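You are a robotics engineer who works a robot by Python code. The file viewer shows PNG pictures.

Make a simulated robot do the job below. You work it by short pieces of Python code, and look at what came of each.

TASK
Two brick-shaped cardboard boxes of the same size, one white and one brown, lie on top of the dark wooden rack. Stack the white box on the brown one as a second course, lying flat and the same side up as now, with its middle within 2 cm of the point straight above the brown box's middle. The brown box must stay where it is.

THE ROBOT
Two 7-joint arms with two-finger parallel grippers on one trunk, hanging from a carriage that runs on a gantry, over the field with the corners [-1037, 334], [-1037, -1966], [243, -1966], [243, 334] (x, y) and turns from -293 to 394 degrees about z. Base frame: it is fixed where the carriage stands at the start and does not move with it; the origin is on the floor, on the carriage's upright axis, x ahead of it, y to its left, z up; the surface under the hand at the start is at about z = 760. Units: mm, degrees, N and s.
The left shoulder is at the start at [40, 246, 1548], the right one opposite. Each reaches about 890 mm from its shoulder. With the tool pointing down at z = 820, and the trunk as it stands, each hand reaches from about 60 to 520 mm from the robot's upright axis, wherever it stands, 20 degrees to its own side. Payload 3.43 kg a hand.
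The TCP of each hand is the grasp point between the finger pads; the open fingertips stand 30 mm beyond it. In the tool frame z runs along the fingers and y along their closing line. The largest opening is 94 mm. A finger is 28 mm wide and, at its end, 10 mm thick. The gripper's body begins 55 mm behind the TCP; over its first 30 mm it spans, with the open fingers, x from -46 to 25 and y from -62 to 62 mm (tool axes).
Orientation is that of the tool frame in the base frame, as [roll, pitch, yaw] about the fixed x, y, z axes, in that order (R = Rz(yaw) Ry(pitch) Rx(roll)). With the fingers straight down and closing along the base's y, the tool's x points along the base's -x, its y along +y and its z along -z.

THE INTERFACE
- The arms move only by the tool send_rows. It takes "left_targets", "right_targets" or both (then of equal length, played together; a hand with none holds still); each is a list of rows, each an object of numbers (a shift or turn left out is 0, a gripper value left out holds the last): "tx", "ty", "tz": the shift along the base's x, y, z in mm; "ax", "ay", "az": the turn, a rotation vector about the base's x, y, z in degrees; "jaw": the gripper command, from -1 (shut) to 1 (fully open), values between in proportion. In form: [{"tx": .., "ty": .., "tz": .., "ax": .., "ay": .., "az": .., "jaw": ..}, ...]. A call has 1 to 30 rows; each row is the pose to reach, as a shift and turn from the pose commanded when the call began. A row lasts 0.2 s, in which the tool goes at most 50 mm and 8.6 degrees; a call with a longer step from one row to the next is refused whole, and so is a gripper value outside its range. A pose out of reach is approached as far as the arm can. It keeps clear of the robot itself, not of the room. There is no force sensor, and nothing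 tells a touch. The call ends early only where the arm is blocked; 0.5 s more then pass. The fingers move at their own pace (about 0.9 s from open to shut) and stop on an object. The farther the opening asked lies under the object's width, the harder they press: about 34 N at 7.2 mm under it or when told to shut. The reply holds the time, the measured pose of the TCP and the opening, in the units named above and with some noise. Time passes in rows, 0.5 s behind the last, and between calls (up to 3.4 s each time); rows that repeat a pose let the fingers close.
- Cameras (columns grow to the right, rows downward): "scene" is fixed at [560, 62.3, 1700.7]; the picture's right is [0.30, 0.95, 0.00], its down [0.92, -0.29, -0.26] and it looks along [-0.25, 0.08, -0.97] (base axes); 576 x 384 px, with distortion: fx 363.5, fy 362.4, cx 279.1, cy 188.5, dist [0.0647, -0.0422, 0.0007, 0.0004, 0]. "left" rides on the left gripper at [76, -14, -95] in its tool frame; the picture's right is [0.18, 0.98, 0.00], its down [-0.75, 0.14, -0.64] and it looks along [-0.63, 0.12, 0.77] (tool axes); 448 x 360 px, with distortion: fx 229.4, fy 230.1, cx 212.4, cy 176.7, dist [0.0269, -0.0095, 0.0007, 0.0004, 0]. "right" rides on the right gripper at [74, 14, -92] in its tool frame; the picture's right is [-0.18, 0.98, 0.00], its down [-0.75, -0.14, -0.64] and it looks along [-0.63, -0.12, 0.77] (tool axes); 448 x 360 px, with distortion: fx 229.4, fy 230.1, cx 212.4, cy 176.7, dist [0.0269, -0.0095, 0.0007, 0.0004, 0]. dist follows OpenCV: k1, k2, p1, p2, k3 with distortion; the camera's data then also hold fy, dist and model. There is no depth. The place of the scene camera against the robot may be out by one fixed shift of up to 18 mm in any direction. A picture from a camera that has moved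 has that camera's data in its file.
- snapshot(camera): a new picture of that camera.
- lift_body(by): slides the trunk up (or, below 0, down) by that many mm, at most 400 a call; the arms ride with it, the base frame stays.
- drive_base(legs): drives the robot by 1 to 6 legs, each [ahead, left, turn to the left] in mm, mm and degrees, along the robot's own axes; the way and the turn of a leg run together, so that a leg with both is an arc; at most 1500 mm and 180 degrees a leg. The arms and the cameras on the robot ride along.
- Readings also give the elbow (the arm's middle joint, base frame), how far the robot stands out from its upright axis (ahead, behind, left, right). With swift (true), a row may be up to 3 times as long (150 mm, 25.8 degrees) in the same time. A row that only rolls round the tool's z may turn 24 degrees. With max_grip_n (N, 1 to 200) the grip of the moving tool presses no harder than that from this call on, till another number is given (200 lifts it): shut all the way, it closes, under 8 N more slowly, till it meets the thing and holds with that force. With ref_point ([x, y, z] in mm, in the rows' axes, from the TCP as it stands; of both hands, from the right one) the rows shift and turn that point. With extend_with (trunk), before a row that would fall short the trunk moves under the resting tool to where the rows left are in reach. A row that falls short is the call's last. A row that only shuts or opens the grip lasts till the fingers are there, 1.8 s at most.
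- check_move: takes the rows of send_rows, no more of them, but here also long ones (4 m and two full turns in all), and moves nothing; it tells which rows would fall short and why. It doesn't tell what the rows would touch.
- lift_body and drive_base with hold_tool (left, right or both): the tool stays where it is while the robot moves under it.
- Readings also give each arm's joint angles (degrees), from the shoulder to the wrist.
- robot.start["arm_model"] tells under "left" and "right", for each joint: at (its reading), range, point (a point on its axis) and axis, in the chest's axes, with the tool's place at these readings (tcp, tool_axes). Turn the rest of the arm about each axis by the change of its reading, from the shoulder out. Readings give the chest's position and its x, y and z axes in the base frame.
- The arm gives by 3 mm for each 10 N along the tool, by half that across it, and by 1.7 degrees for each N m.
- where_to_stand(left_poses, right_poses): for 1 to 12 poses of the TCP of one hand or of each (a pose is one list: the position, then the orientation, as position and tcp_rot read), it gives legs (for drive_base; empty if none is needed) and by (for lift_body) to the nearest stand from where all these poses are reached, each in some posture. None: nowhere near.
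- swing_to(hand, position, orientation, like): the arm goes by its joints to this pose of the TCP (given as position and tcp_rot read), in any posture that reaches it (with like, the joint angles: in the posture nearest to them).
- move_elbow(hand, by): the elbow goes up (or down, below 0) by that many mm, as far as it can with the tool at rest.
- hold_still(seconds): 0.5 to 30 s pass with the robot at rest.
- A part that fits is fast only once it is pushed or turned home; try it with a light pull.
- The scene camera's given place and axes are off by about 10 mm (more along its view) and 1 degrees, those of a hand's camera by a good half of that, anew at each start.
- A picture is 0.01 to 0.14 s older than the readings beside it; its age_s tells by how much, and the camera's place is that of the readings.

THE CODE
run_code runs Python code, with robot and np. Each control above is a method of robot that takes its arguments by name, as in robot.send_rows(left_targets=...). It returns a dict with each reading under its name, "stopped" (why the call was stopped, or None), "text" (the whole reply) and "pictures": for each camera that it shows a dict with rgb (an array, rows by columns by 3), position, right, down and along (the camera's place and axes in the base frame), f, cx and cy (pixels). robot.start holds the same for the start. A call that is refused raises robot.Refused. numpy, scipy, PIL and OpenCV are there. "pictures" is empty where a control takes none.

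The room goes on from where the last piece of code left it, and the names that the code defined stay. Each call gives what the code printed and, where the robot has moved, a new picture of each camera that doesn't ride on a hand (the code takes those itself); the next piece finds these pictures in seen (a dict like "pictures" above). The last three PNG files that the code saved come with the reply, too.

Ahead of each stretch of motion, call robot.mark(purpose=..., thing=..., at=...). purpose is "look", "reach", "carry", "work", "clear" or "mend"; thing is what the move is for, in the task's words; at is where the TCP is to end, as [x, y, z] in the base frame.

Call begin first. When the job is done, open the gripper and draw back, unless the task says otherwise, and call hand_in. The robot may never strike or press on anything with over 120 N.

Request:
begin()

```text
The code runs in /workdir/runs/start0.
t: 0.0
left_position: [238.7, 309.8, 1086.4]
left_tcp_rot: [180.0, 0.0, -180.0]
left_gripper_width: 94.0
left_joint angles: [-31.8, -0.8, 7.5, 131.8, 18.1, -100.7, -24.6]
left_elbow: [-112.0, 244.0, 1242.5]
right_position: [389.3, 43.4, 1088.6]
right_tcp_rot: [-180.0, 0.0, -180.0]
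right_gripper_width: 94.0
right_joint angles: [9.6, -6.0, -41.8, 92.8, 7.9, -104.1, 34.5]
right_elbow: [121.3, -190.2, 1223.7]
trunk travel left (down, up): [-781.0, 0.0]
robot x, y, heading: [-2.4, 2.0, -0.0]
stands out: [443.0, 180.0, 372.0, 309.0]
chest position: [-1.1, 0.6, 1547.8]
chest axes: [[1.0, 0.0, 0.0], [0.0, 1.0, 0.0], [0.0, 0.0, 1.0]]
at 0 s; pictures: scene
```

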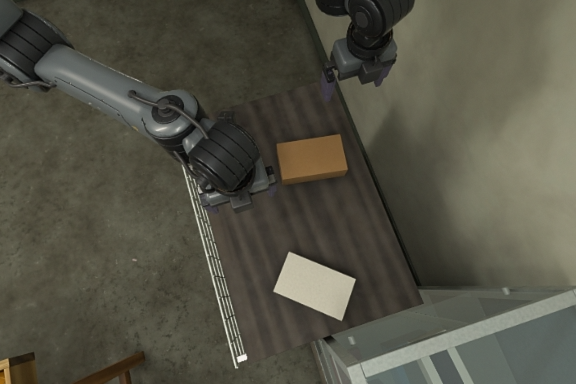

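```python
import numpy as np, cv2, json
from PIL import Image
print(robot.start.keys())
for k,v in robot.start.items():
    if k not in('pictures','text'): print(k, v)
P={}
for c in ['scene','left','right']:
    r=robot.snapshot(camera=c)
    p=r['pictures'][c]; P[c]=p
    print(c,{k:v for k,v in p.items() if k!='rgb'})
    im=Image.fromarray(p['rgb']); im.resize((im.width*2,im.height*2),Image.LANCZOS).save(f'{c}0.png')
```

```text
dict_keys(['stopped', 'text', 't', 'left_position', 'left_tcp_rot', 'left_gripper_width', 'left_joint angles', 'left_elbow', 'right_position', 'right_tcp_rot', 'right_gripper_width', 'right_joint angles', 'right_elbow', 'trunk travel left (down, up)', 'robot x, y, heading', 'stands out', 'chest position', 'chest axes', 'pictures', 'arm_model'])
stopped None
t 0.0
left_position [238.7, 309.8, 1086.4]
left_tcp_rot [180.0, 0.0, -180.0]
left_gripper_width 94.0
left_joint angles [-31.8, -0.8, 7.5, 131.8, 18.1, -100.7, -24.6]
left_elbow [-112.0, 244.0, 1242.5]
right_position [389.3, 43.4, 1088.6]
right_tcp_rot [-180.0, 0.0, -180.0]
right_gripper_width 94.0
right_joint angles [9.6, -6.0, -41.8, 92.8, 7.9, -104.1, 34.5]
right_elbow [121.3, -190.2, 1223.7]
trunk travel left (down, up) [-781.0, 0.0]
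robot x, y, heading [-2.4, 2.0, -0.0]
stands out [443.0, 180.0, 372.0, 309.0]
chest position [-1.1, 0.6, 1547.8]
chest axes [[1.0, 0.0, 0.0], [0.0, 1.0, 0.0], [0.0, 0.0, 1.0]]
arm_model {'left': {'at': [-31.82, -0.75, 7.49, 131.83, 18.13, -100.68, -24.6], 'range': [[-66.0, 170.0], [-23.0, 147.0], [-147.0, 147.0], [2.0, 144.0], [-84.0, 84.0], [-115.0, 115.0], [-172.0, 172.0]], 'point': [[40.0, 173.2, 0.0], [40.0, 246.2, 0.0], [-13.6, 244.8, -86.3], [-112.3, 245.8, -304.2], [170.0, 278.2, -285.1], [239.8, 310.1, -270.6], [239.8, 310.1, -325.6]], 'axis': [[0.0, -1.0, 0.0], [0.8497, 0.0, -0.5273], [0.5272, 0.0131, 0.8496], [0.1176, -0.9914, -0.0577], [-0.1685, -0.0771, 0.9827], [0.4162, -0.9093, 0.0], [0.0, 0.0, 1.0]], 'slides': [False, False, False, False, False, False, False], 'tcp': [239.8, 310.1, -460.6], 'tool_axes': [[-1.0, 0.0, 0.0], [0.0, 1.0, 0.0], [0.0, 0.0, -1.0]]}, 'right': {'at': [9.56, -6.04, -41.78, 92.81, 7.88, -104.07, 34.47], 'range': [[-66.0, 170.0], [-23.0, 147.0], [-147.0, 147.0], [2.0, 144.0], [-84.0, 84.0], [-115.0, 115.0], [-172.0, 172.0]], 'point': [[40.0, -173.2, 0.0], [40.0, -246.2, 0.0], [56.8, -235.5, -99.7], [118.6, -189.8, -326.2], [327.1, 0.4, -288.3], [389.7, 43.3, -269.3], [389.7, 43.3, -324.3]], 'axis': [[0.0, -1.0, 0.0], [-0.9861, 0.0, -0.1661], [0.1652, 0.1052, -0.9806], [0.6701, -0.7415, 0.0333], [0.2005, 0.1376, -0.97], [0.5659, -0.8245, 0.0], [0.0, 0.0, -1.0]], 'slides': [False, False, False, False, False, False, False], 'tcp': [389.7, 43.3, -459.3], 'tool_axes': [[-1.0, 0.0001, 0.0], [0.0001, 1.0, 0.0], [0.0, 0.0, -1.0]]}}
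scene {'position': array([ 560. ,   62.3, 1700.7]), 'right': array([0.2986, 0.9544, 0.    ]), 'down': array([ 0.9223, -0.2885, -0.2572]), 'along': array([-0.2454,  0.0768, -0.9664]), 'f': 363.5, 'cx': 279.1, 'cy': 188.5, 'fy': 362.4, 'dist': array([ 0.0647, -0.0422,  0.0007,  0.0004,  0.    ]), 'model': 'radial', 'age_s': 0.079}
left {'position': array([ 164.2,  296.3, 1181.9]), 'right': array([-1.837e-01,  9.830e-01,  1.000e-04]), 'down': array([0.7538, 0.1409, 0.6418]), 'along': array([ 0.6308,  0.118 , -0.7669]), 'f': 229.4, 'cx': 212.4, 'cy': 176.7, 'fy': 230.1, 'dist': array([ 0.0269, -0.0095,  0.0007,  0.0004,  0.    ]), 'model': 'radial', 'age_s': 0.03}
right {'position': array([ 316.1,   57.4, 1178.9]), 'right': array([0.1839, 0.983 , 0.    ]), 'down': array([ 0.7546, -0.1413,  0.6408]), 'along': array([ 0.6299, -0.1178, -0.7677]), 'f': 229.4, 'cx': 212.4, 'cy': 176.7, 'fy': 230.1, 'dist': array([ 0.0269, -0.0095,  0.0007,  0.0004,  0.    ]), 'model': 'radial', 'age_s': 0.026}
at 0 s; pictures: scene0.png, left0.png, right0.png
```

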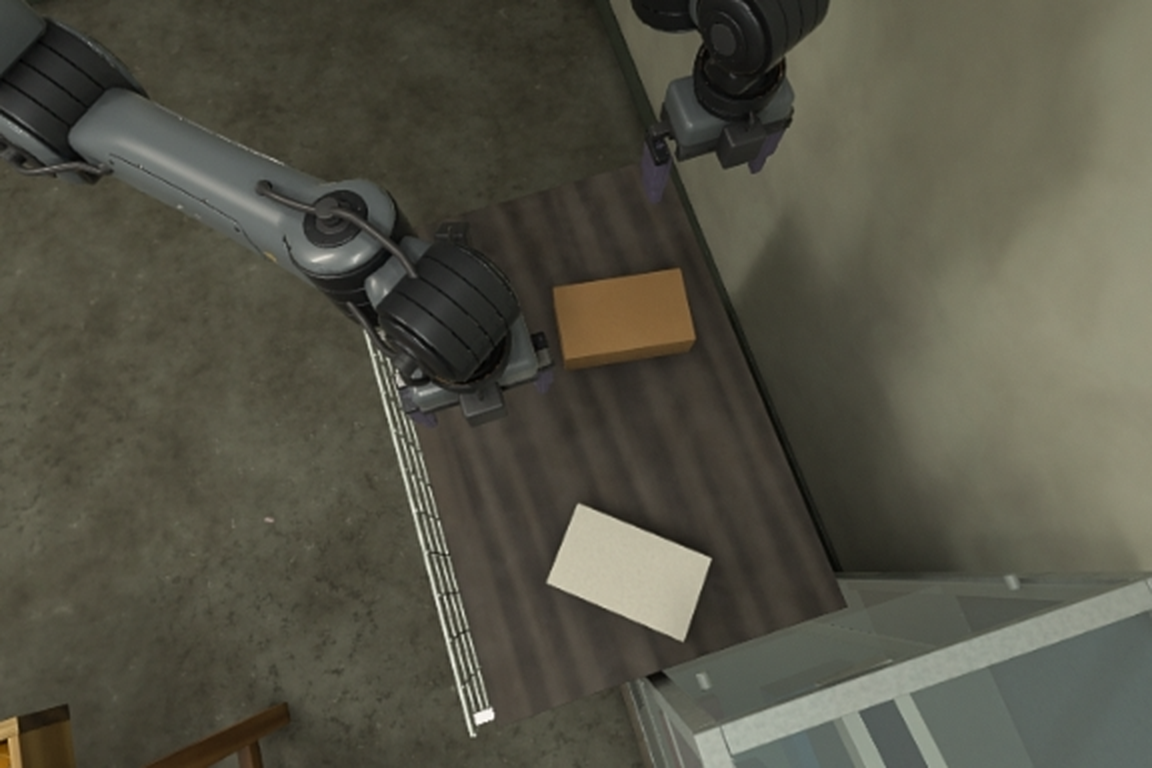

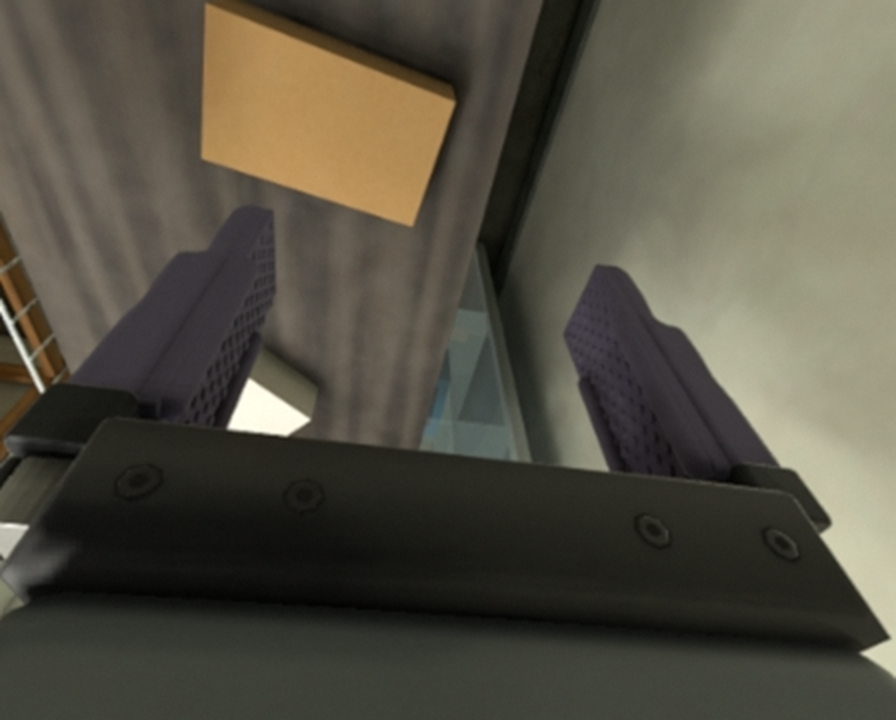

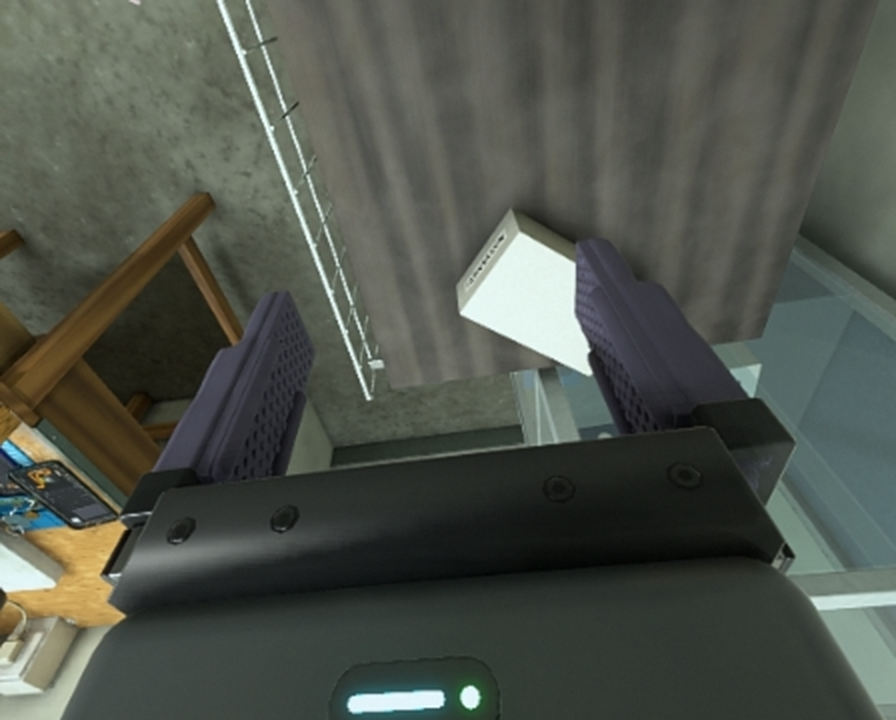

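```python
def crop(p,box,s,name):
    im=Image.fromarray(p['rgb']).crop(box); im=im.resize((im.width*s,im.height*s),Image.BICUBIC); im.save(name)
crop(P['scene'],(260,120,370,200),10,'a.png')
crop(P['scene'],(260,240,370,330),10,'b.png')
crop(P['right'],(215,90,315,200),9,'c.png')
```

```text
at 0 s; pictures: a.png, b.png, c.png
```

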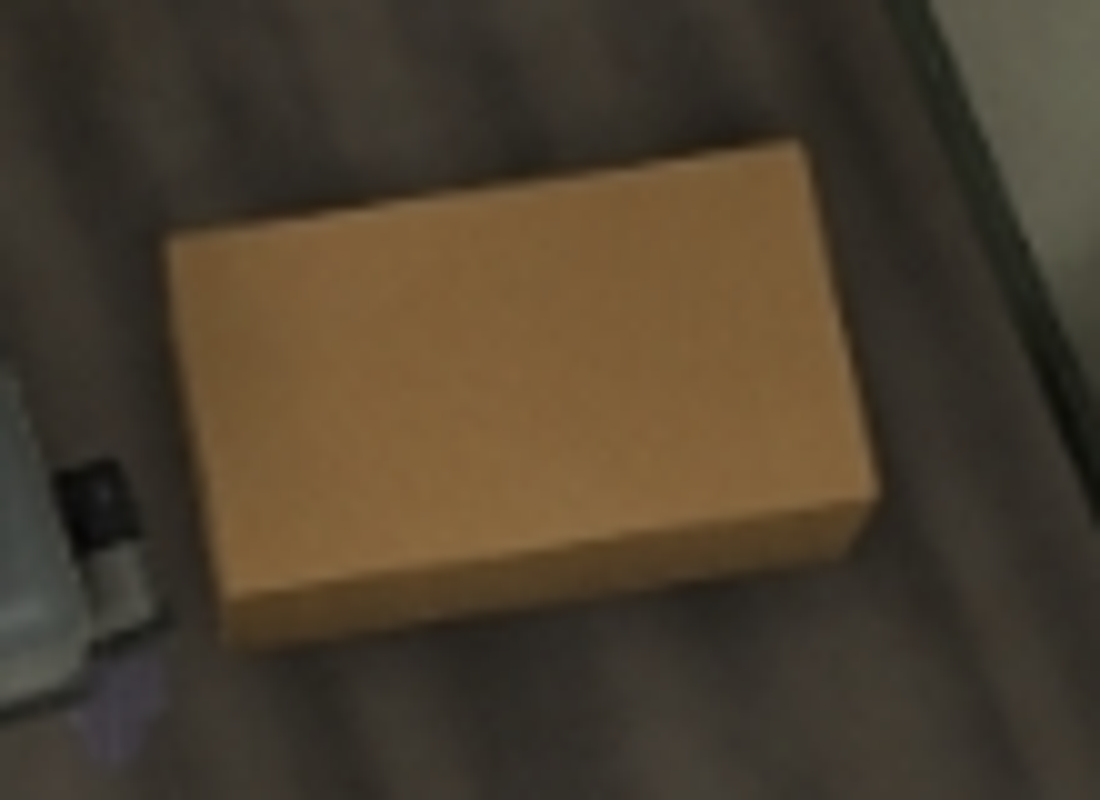

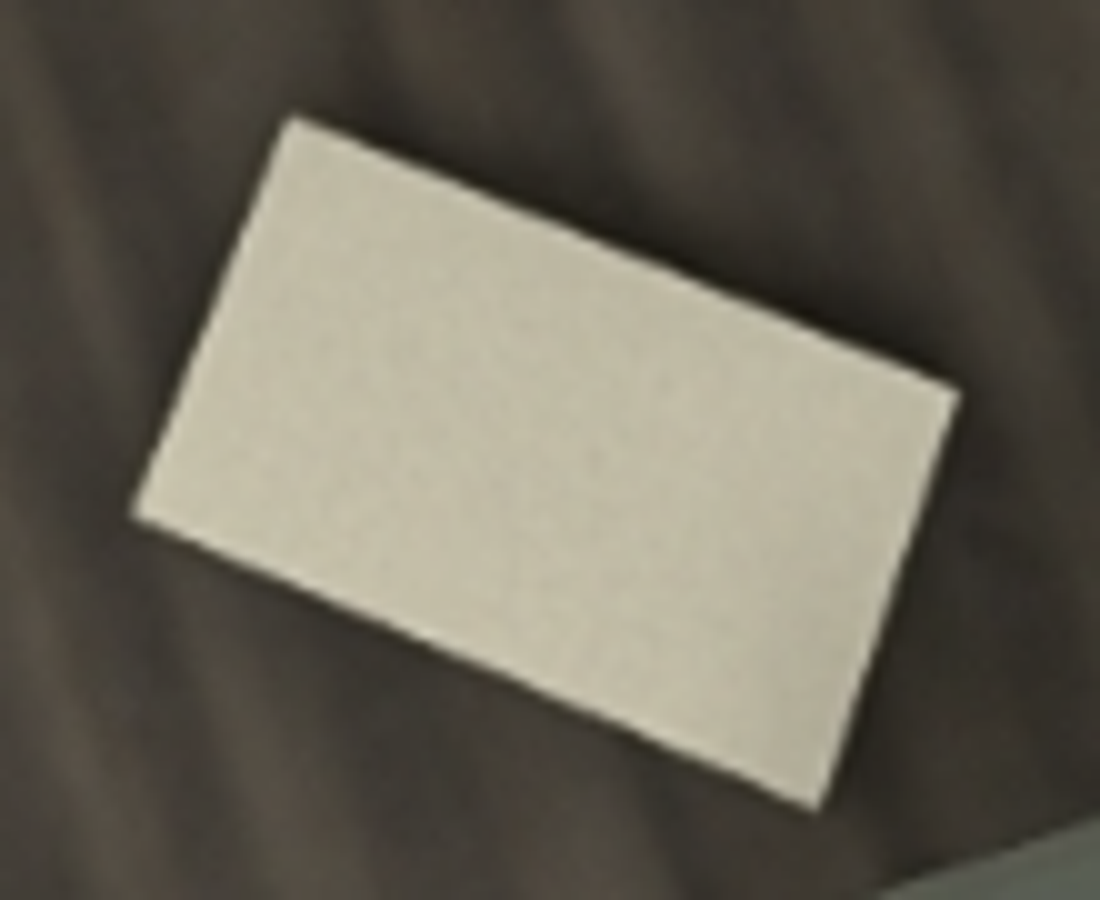

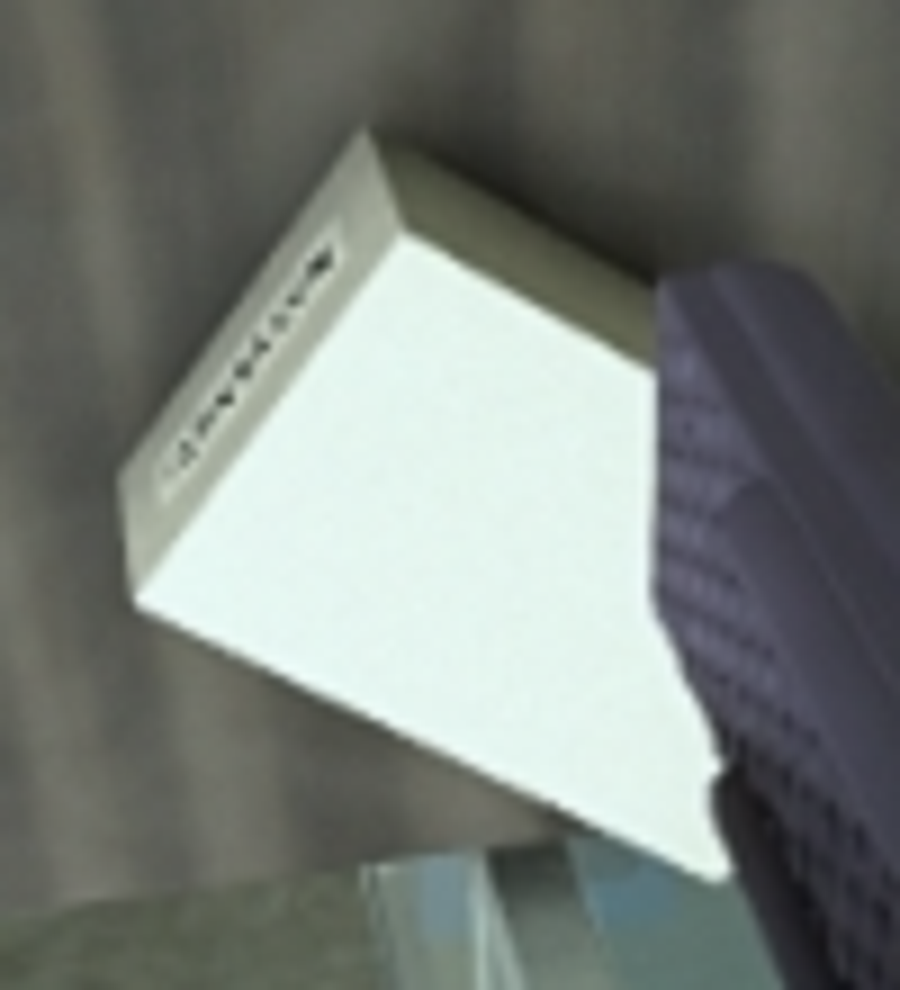

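```python
crop(P['left'],(90,0,240,125),7,'a.png')
crop(P['left'],(100,160,180,230),10,'b.png')
def ray(p,u,v):
    K=np.array([[p['f'],0,p['cx']],[0,p['fy'],p['cy']],[0,0,1]])
    x,y=cv2.undistortPoints(np.array([[[u,v]]],float),K,np.array(p['dist'],float))[0,0]
    d=np.array(p['along'])+x*np.array(p['right'])+y*np.array(p['down'])
    return np.array(p['position'],float),d/np.linalg.norm(d)
def onz(p,u,v,z):
    o,d=ray(p,u,v); return o+d*(z-o[2])/d[2]
def proj(p,X):
    X=np.atleast_2d(X)-p['position']
    c=np.stack([X@p['right'],X@p['down'],X@p['along']],1)
    K=np.array([[p['f'],0,p['cx']],[0,p['fy'],p['cy']],[0,0,1]])
    return cv2.projectPoints(c,np.zeros(3),np.zeros(3),K,np.array(p['dist'],float))[0][:,0]
def tri(obs):
    A=np.zeros((3,3));b=np.zeros(3)
    rs=[ray(*o) for o in obs]
    for o,d in rs:
        M=np.eye(3)-np.outer(d,d);A+=M;b+=M@o
    X=np.linalg.solve(A,b)
    return X,[np.linalg.norm(np.cross(X-o,d)) for o,d in rs]
def px(box0,s,x,y): return (box0[0]+x/s-0.5,box0[1]+y/s-0.5)
Bs=[px((260,120),10,*q) for q in [(165,238),(802,141),(879,492),(223,598)]]
Ws=[px((260,240),10,*q) for q in [(290,113),(963,391),(819,814),(129,515)]]
Wr=[px((215,90),9,*q) for q in [(404,232),(134,603),(722,884)]]
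for z in (760,800,810):
    for nm,S in (('B',Bs),('W',Ws)):
        X=np.array([onz(P['scene'],*q,z) for q in S]); print(z,nm,X.round(0).tolist(),[round(np.linalg.norm(X[i]-X[(i+1)%4]),1) for i in range(4)],X.mean(0))
for a,b in((0,0),(3,1),(2,2)):
    print(tri([(P['scene'],*Ws[a]),(P['right'],*Wr[b])]))
```

```text
760 B [[195.0, 168.0, 760.0], [220.0, 345.0, 760.0], [323.0, 330.0, 760.0], [299.0, 152.0, 760.0]] [np.float64(179.4), np.float64(104.1), np.float64(180.4), np.float64(105.3)] [259.18051695 248.73360481 760.        ]
760 W [[486.0, 111.0, 760.0], [601.0, 250.0, 760.0], [683.0, 182.0, 760.0], [568.0, 42.0, 760.0]] [np.float64(180.7), np.float64(107.0), np.float64(180.8), np.float64(106.5)] [584.48824166 146.19923029 760.        ]
800 B [[210.0, 163.0, 800.0], [235.0, 333.0, 800.0], [333.0, 319.0, 800.0], [310.0, 148.0, 800.0]] [np.float64(171.8), np.float64(99.7), np.float64(172.7), np.float64(100.8)] [271.97182058 240.80616334 800.        ]
800 W [[489.0, 109.0, 800.0], [599.0, 242.0, 800.0], [678.0, 177.0, 800.0], [567.0, 43.0, 800.0]] [np.float64(173.0), np.float64(102.5), np.float64(173.1), np.float64(101.9)] [583.44696425 142.63170694 800.        ]
810 B [[214.0, 162.0, 810.0], [238.0, 330.0, 810.0], [336.0, 316.0, 810.0], [313.0, 147.0, 810.0]] [np.float64(169.9), np.float64(98.6), np.float64(170.8), np.float64(99.7)] [275.16964649 238.82430297 810.        ]
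810 W [[490.0, 108.0, 810.0], [599.0, 240.0, 810.0], [677.0, 175.0, 810.0], [567.0, 44.0, 810.0]] [np.float64(171.1), np.float64(101.3), np.float64(171.2), np.float64(100.8)] [583.18664489 141.73982611 810.        ]
(array([491.46340742, 105.03474901, 825.71151666]), [np.float64(2.250368098847546), np.float64(2.2503680988475554)])
(array([567.24770405,  43.48024275, 820.44604013]), [np.float64(0.27362904575805136), np.float64(0.27362904575805425)])
(array([676.50248135, 171.94395955, 815.45184287]), [np.float64(2.6758557458833896), np.float64(2.6758557458833634)])
at 0 s; pictures: a.png, b.png
```

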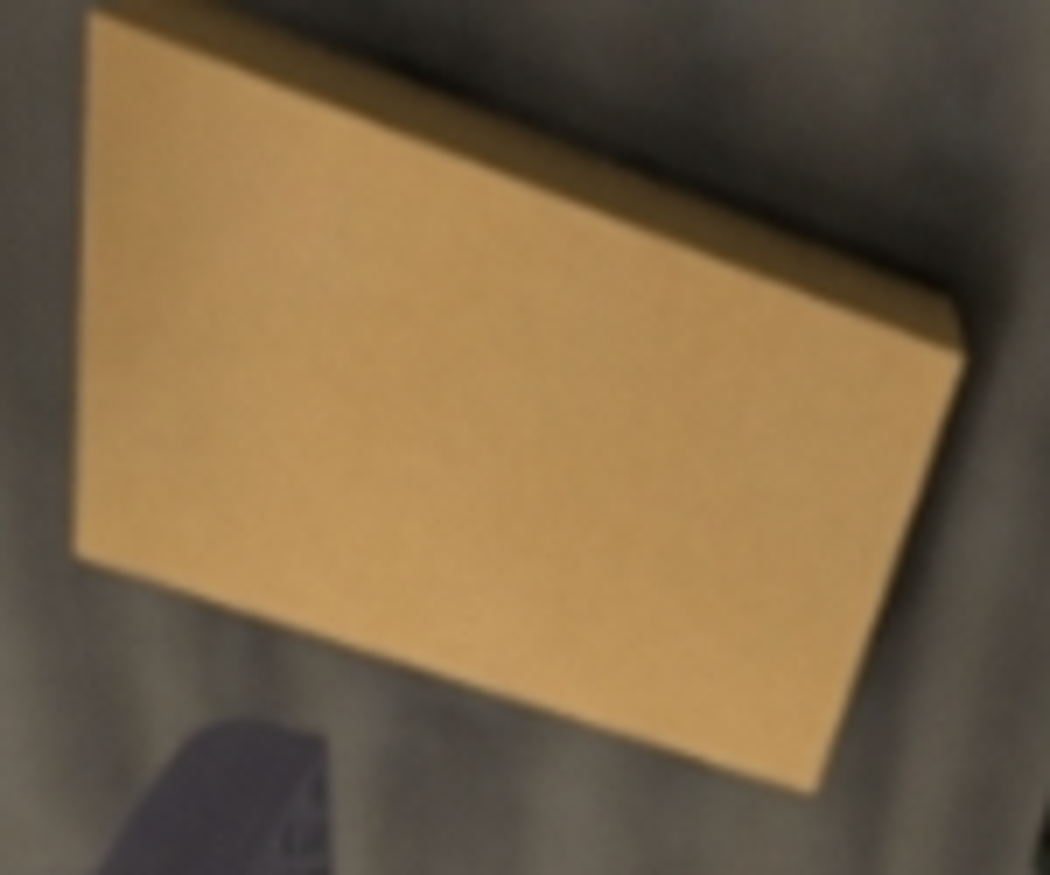

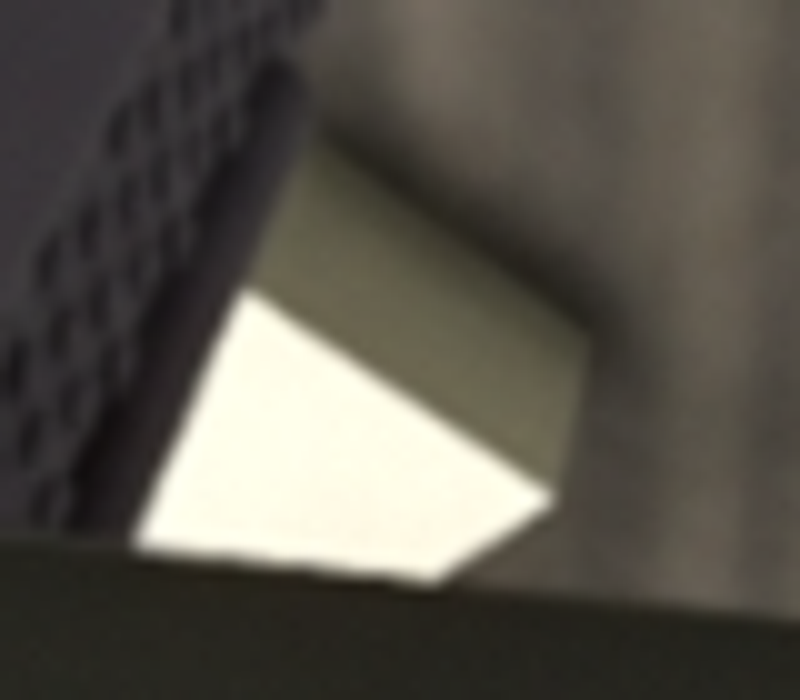

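```python
from scipy.optimize import least_squares
from scipy.spatial.transform import Rotation as Rot
# average several frames for less grain
def avg(c,n=6):
    ps=[robot.snapshot(camera=c)['pictures'][c] for _ in range(n)]
    p=dict(ps[-1]); p['rgb']=np.mean([q['rgb'] for q in ps],0).round().astype(np.uint8)
    for k in('position','right','down','along'): p[k]=np.mean([q[k] for q in ps],0)
    return p
P={c:avg(c) for c in P}
def corners(cx,cy,th,L,W,z):
    a=np.array([np.cos(th),np.sin(th),0]);b=np.array([-np.sin(th),np.cos(th),0]);c=np.array([cx,cy,z])
    # order: (-a,+b),(+a,+b),(+a,-b),(-a,-b)
    return np.array([c-a*L/2+b*W/2,c+a*L/2+b*W/2,c+a*L/2-b*W/2,c-a*L/2-b*W/2])
def adj(p,d):
    q=dict(p);R=Rot.from_rotvec(np.radians(d[3:6])).as_matrix()
    q['position']=p['position']+d[:3]
    for k in('right','down','along'): q[k]=R@p[k]
    return q
obs=[]
for i in range(4): obs.append(('scene','B',i,1,Bs[i])); obs.append(('scene','W',i,1,Ws[i]))
obs+=[('scene','B',3,0,px((260,120),10,226,655)),('scene','B',2,0,px((260,120),10,845,555))]
obs+=[('right','W',0,1,Wr[0]),('right','W',3,1,Wr[1]),('right','W',2,1,Wr[2]),('right','W',0,0,px((215,90),9,365,127)),('right','W',3,0,px((215,90),9,117,474))]
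for i,q in enumerate([(90,10),(967,357),(816,797),(74,554)]): obs.append(('left','B',i,1,px((90,0),7,*q)))
obs+=[('left','B',1,0,px((90,0),7,950,297)),('left','W',1,1,px((100,160),10,555,497)),('left','W',1,0,px((100,160),10,592,335))]
def unpack(x):
    cams={c:adj(P[c],x[10+6*i:16+6*i]) for i,c in enumerate(['scene','left','right'])}
    return cams
def res(x):
    cams=unpack(x);L,W,H,z0=x[6:10];r=[]
    for c,b,i,top,uv in obs:
        bb=x[0:3] if b=='B' else x[3:6]
        X=corners(*bb,L,W,z0+H*top)[i]
        r+=list((proj(cams[c],X)[0]-uv)/0.5)
    r+=list(x[10:13]/10)+list(x[13:16]/0.7)+list(x[16:19]/4)+list(x[19:22]/0.5)+list(x[22:25]/4)+list(x[25:28]/0.5)+[(z0-760)/10]
    return np.array(r)
x0=np.r_[275,239,np.radians(82),583,141,np.radians(50),168,99,55,760,np.zeros(18)]
s=least_squares(res,x0);x=s.x
cov=np.linalg.inv(s.jac.T@s.jac)
print(x[:10].round(2),np.degrees(x[[2,5]]),np.sqrt(np.diag(cov))[:10].round(2));print(x[10:].reshape(3,6).round(2));print(res(x).round(1))
cams=unpack(x);xfit=x.copy()
S=cams['scene']
for nm,q,z in [('rack',(333,80),760),('rack',(423,303),760),('rack',(248,361),760),('rack',(225,109),760),('skirt',(420,284),0),('skirt',(304,0),0),('skirt',(420,284),80),('skirt',(304,0),80)]:
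    print(nm,onz(S,*q,z).round(0))
crop(P['scene'],(280,200,576,384),4,'a.png')
crop(P['scene'],(160,0,460,200),4,'b.png')
```

```text
[278.87 240.74   1.43 588.63 142.     0.88 171.33 100.32  54.54 752.47] [81.90546549 50.2496205 ] [3.19 3.6  0.01 5.18 3.79 0.01 2.2  1.35 1.51 6.43]
[[ 7.11 -0.16  1.15  0.02  0.13 -0.13]
 [ 5.35 -0.77 -3.95  0.3  -0.42  0.28]
 [-6.49  0.79  4.97  0.16  0.19  0.11]]
[-0.4 -0.  -0.1  0.6 -0.1 -0.5 -0.6  0.7  0.4  0.2  0.  -0.5  0.6 -0.2
  0.5 -0.1 -0.3 -0.2 -0.1  0.1  0.3 -0.2 -0.7  0.6  0.1  0.5 -0.  -1.5
  0.2  0.5 -0.5 -0.2 -0.6 -0.1 -0.3 -0.9  0.7  0.1  0.7  1.2 -0.1 -0.2
  0.4  0.2  0.7 -0.   0.1  0.   0.2 -0.2  1.3 -0.2 -1.   0.6 -0.8  0.6
 -1.6  0.2  1.2  0.3  0.4  0.2 -0.8]
rack [ 61. 385. 760.]
rack [708. 385. 760.]
rack [705. -59. 760.]
rack [ 56.  62. 760.]
skirt [744. 667.   0.]
skirt [-863.  657.    0.]
skirt [735. 638.  80.]
skirt [-796.  629.   80.]
at 0 s; pictures: a.png, b.png
```

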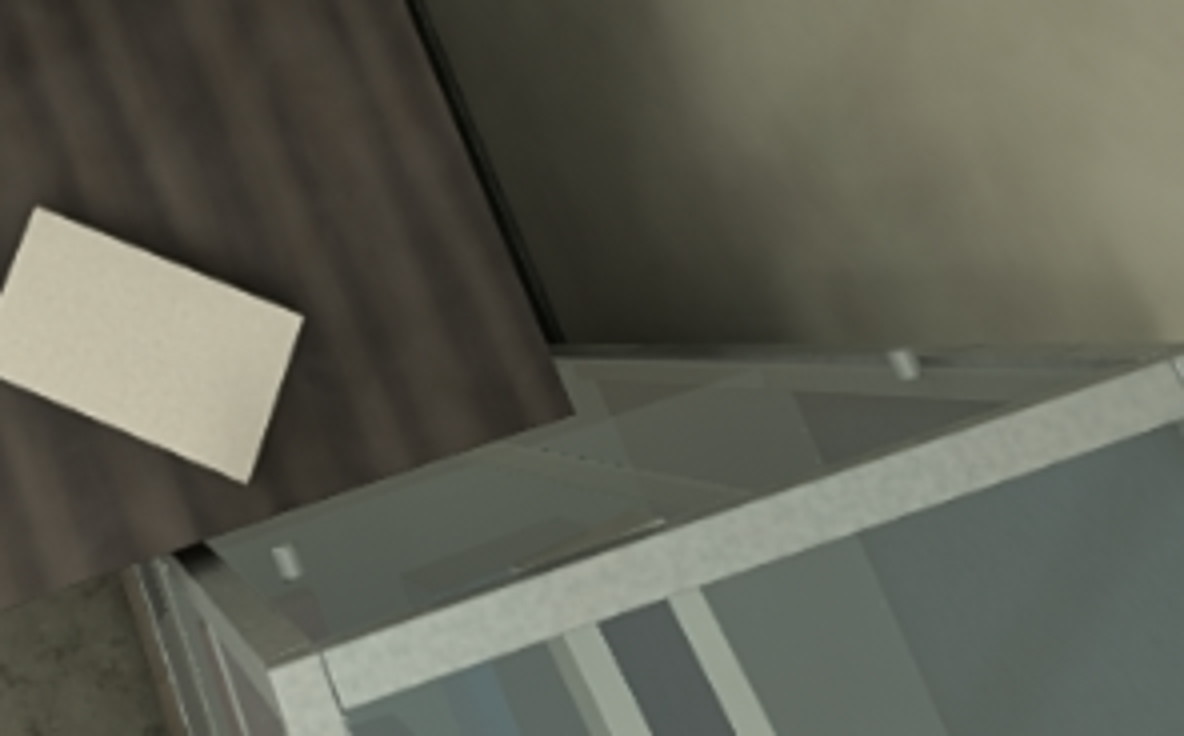

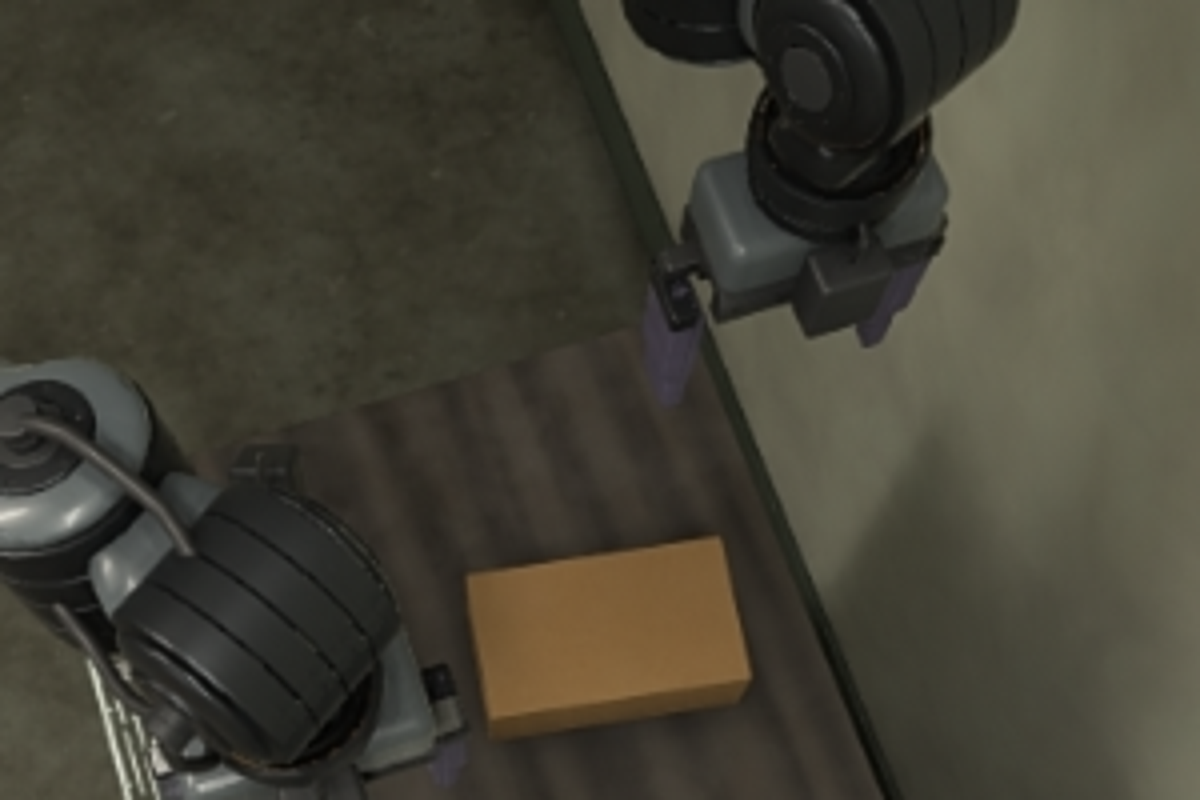

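```python
def onx(p,u,v,X):
    o,d=ray(p,u,v); return o+d*(X-o[0])/d[0]
for X in (720,745,770):
    print(X,[onx(S,*q,X).round(0).tolist() for q in [(347,367),(573,288),(420,286),(323,339)]])
print('floor',[onz(S,*q,0).round(0).tolist() for q in [(311,342),(420,286),(323,339),(326,383)]])
crop(P['right'],(240,90,448,360),4,'a.png')
crop(P['left'],(190,100,330,250),6,'b.png')
crop(P['scene'],(300,20,420,120),9,'c.png')
```

```text
720 [[720.0, 129.0, 1046.0], [720.0, 550.0, 1030.0], [720.0, 560.0, 291.0], [720.0, 128.0, 718.0]]
745 [[745.0, 140.0, 939.0], [745.0, 629.0, 920.0], [745.0, 642.0, 61.0], [745.0, 139.0, 557.0]]
770 [[770.0, 151.0, 832.0], [770.0, 709.0, 811.0], [770.0, 723.0, -170.0], [770.0, 150.0, 396.0]]
floor [[827.0, 123.0, 0.0], [752.0, 663.0, 0.0], [832.0, 177.0, 0.0], [994.0, 132.0, 0.0]]
at 0 s; pictures: a.png, b.png, c.png
```

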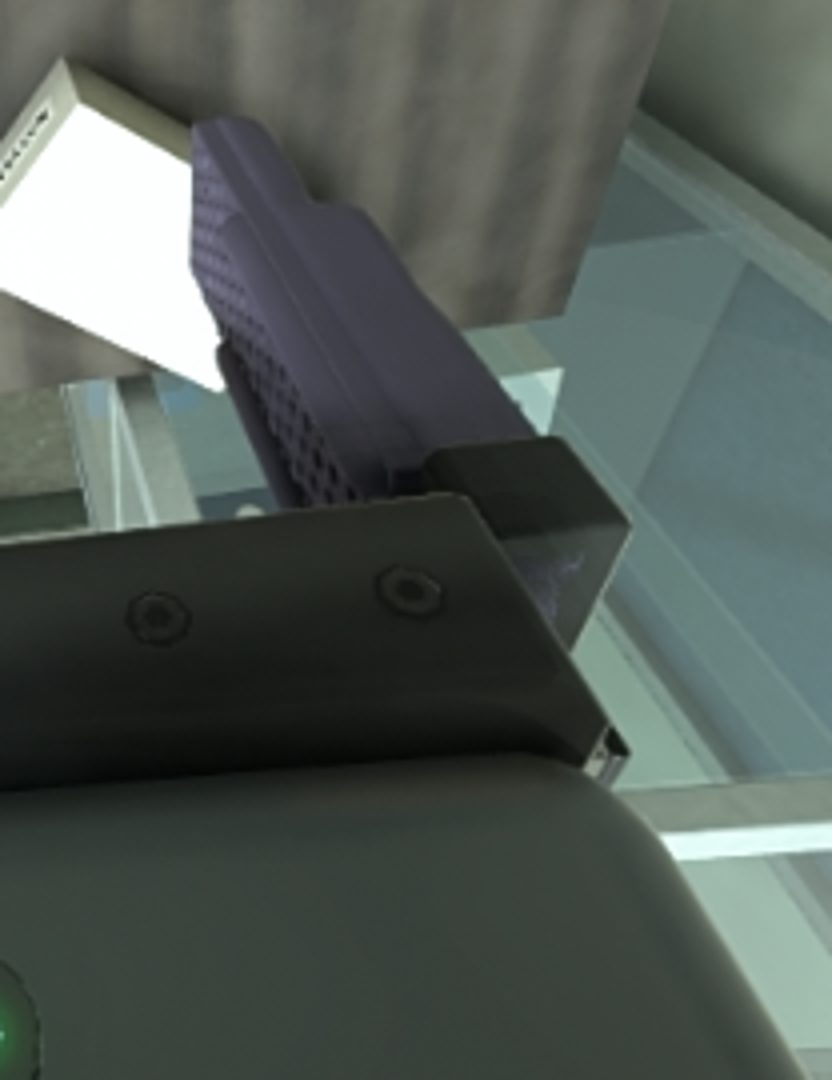

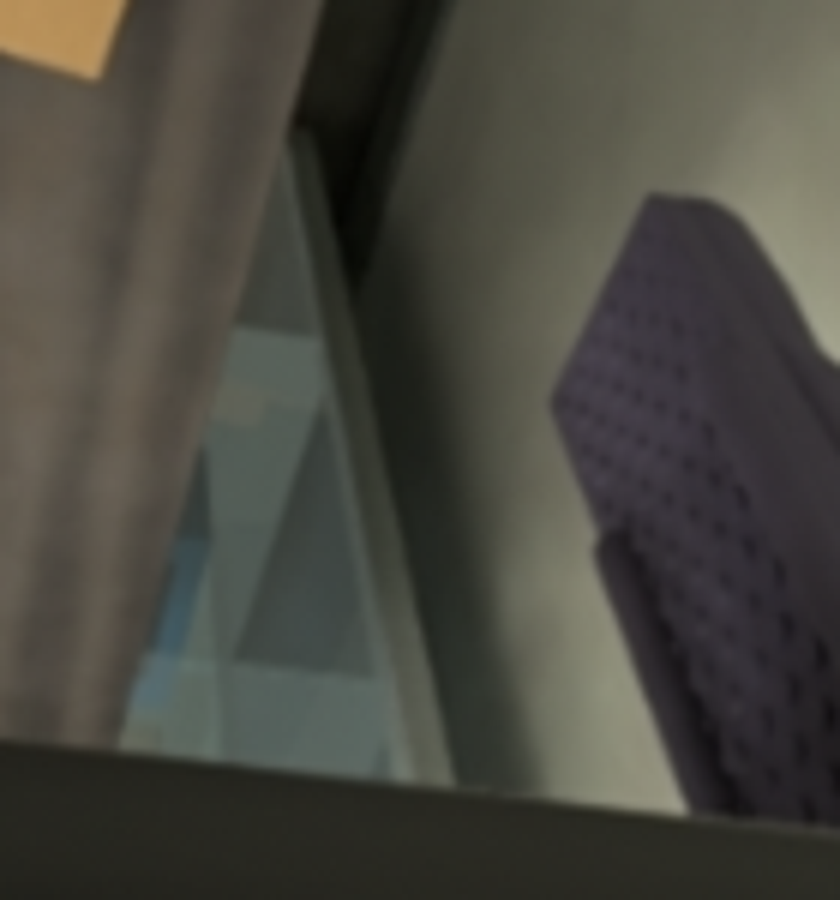

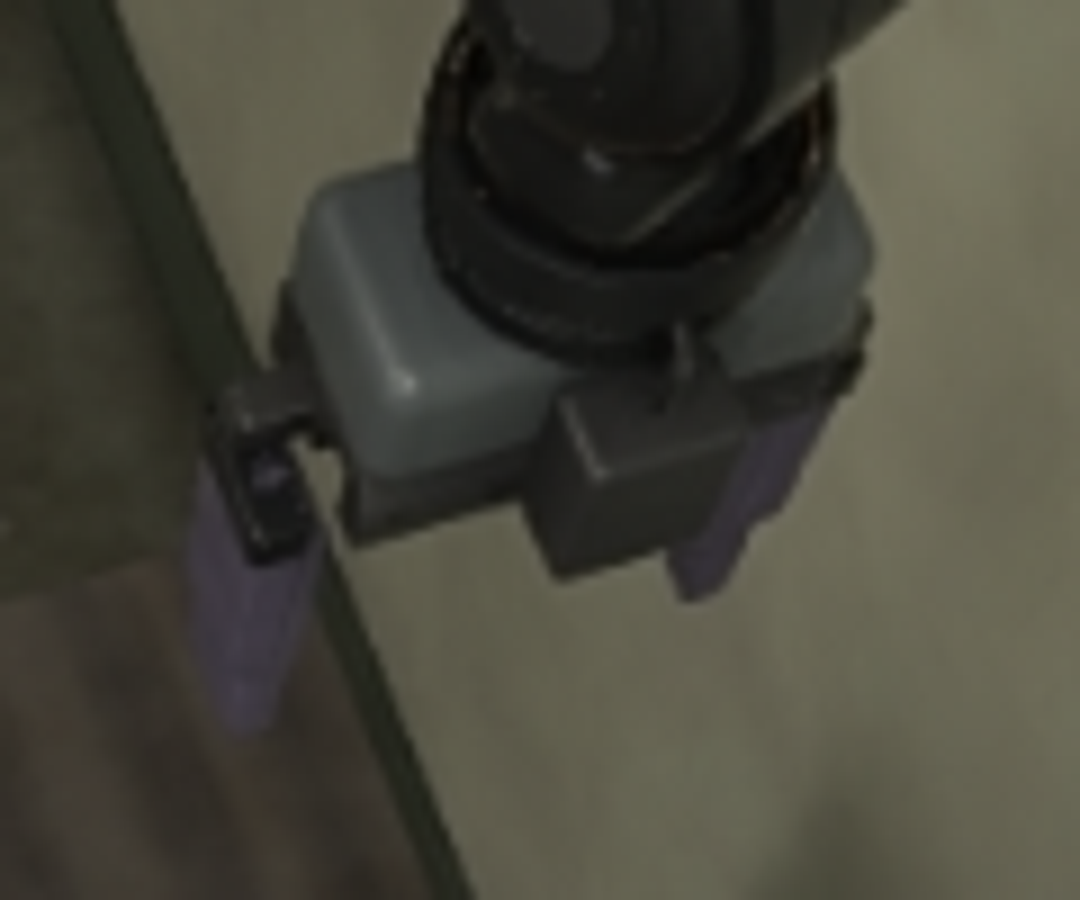

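```python
Rr=cams['right'];Ll=cams['left']
def plane(p,q1,q2):
    o,d1=ray(p,*q1);_,d2=ray(p,*q2);n=np.cross(d1,d2);n/=np.linalg.norm(n);return n,n@o
def hit(p,q,pl):
    o,d=ray(p,*q);return o+d*(pl[1]-pl[0]@o)/(pl[0]@d)
pl=plane(S,(347,367),(573,288))
for q in [(660,835),(832,822)]:
    print('case top edge',hit(Rr,px((240,90),4,*q),pl).round(0))
print('case foot L', onz(Ll,*px((190,100),6,305,128),0).round(0))
pl2=plane(Ll,px((190,100),6,312,135),px((190,100),6,458,785))
for q in [(640,108),(832,240)]: print('post',hit(Rr,px((240,90),4,*q),pl2).round(0))
for q in [(430,286),(573,287)]: print('post S',hit(S,q,pl2).round(0))
# finger outline
def toolcam(side):
    d={'left':([76,-14,-95],None),'right':([74,14,-92],None)}
    p=P[side];r=robot.start
    R=Rot.from_euler('xyz',r[side+'_tcp_rot'],degrees=True).as_matrix();t=np.array(r[side+'_position'])
    q=dict(p);q['position']=R.T@(p['position']-t)
    for k in('right','down','along'):q[k]=R.T@p[k]
    return q
TC={s:toolcam(s) for s in('left','right')}
print(TC['left']['position'],TC['right']['position'])
for q in [(652,195),(552,400),(598,535),(690,810)]:
    print('Lfinger',hit(TC['left'],px((190,100),6,*q),(np.array([0,1,0.]),47)).round(1))
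for q in [(195,122),(190,258),(220,340),(235,215),(360,500)]:
    print('Rfinger',hit(TC['right'],px((240,90),4,*q),(np.array([0,1,0.]),47)).round(1))
crop(P['right'],(60,135,170,260),8,'a.png')
crop(P['left'],(270,120,420,270),7,'b.png')
```

```text
case top edge [ 723.  277. 1029.]
case top edge [ 722.  336. 1029.]
case foot L [723. 565.   0.]
post [731. 577. 504.]
post [731. 578. 693.]
post S [724. 573. 351.]
post S [727. 578. 993.]
[ 74.5 -13.5 -95.5] [ 73.2  14.  -90.3]
Lfinger [19.3 47.  22.6]
Lfinger [-6.  47.  22.9]
Lfinger [-6.8 47.   2.5]
Lfinger [ -8.2  47.  -28.2]
Rfinger [ 3.9 47.  36.6]
Rfinger [-21.3  47.   37.4]
Rfinger [-23.8  47.   18.8]
Rfinger [ 0.9 47.  15.3]
Rfinger [ -5.  47. -29.]
at 0 s; pictures: a.png, b.png
```

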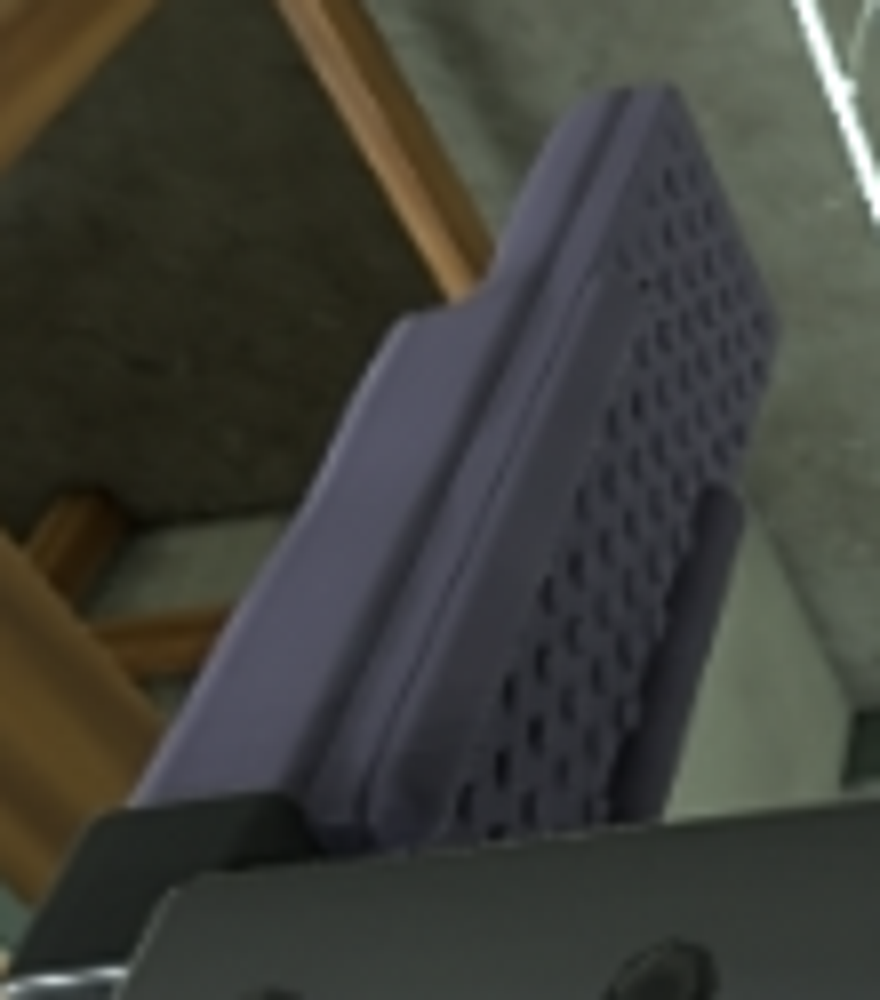

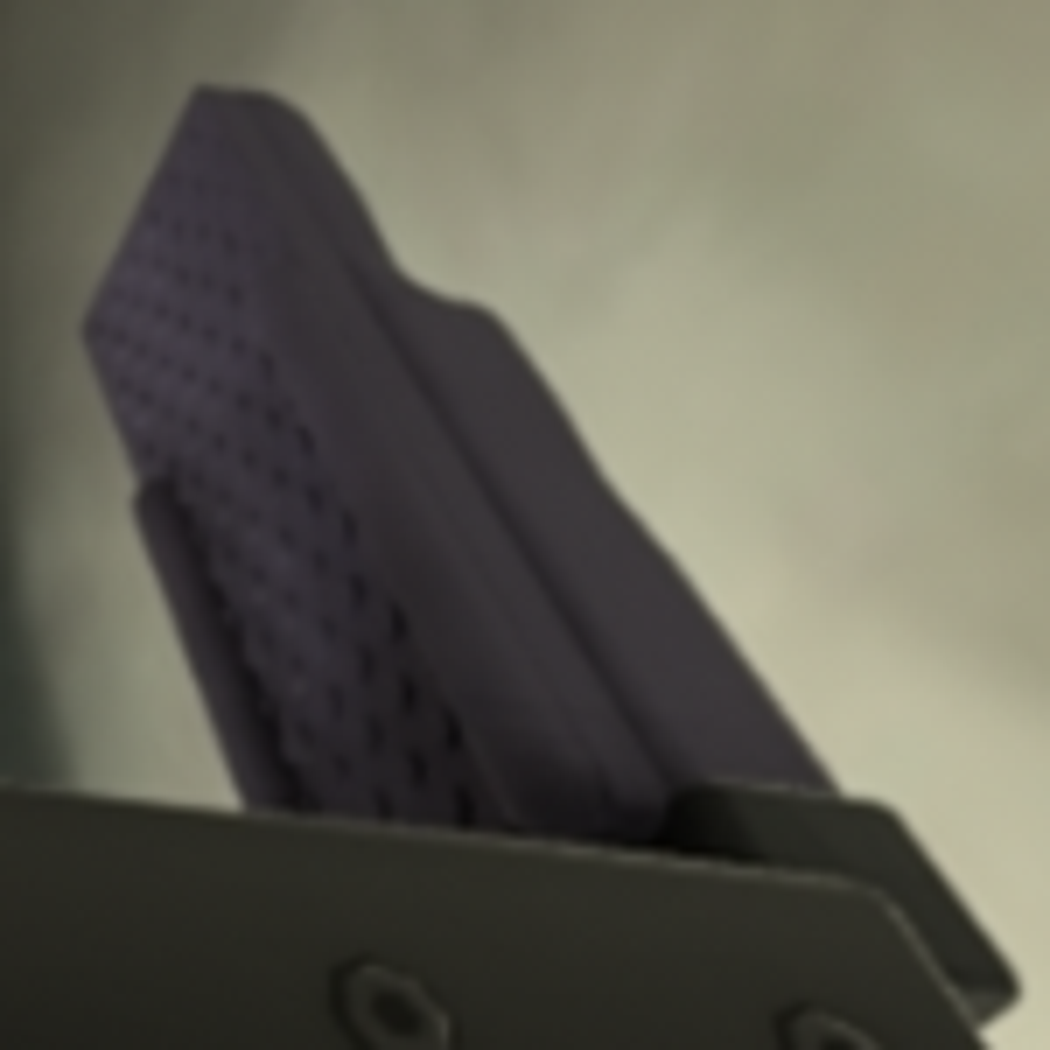

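```python
crop(P['left'],(80,90,170,200),9,'a.png')
crop(P['right'],(270,105,340,190),11,'b.png')
crop(P['scene'],(0,320,170,384),6,'c.png')
```

```text
at 0 s; pictures: a.png, b.png, c.png
```

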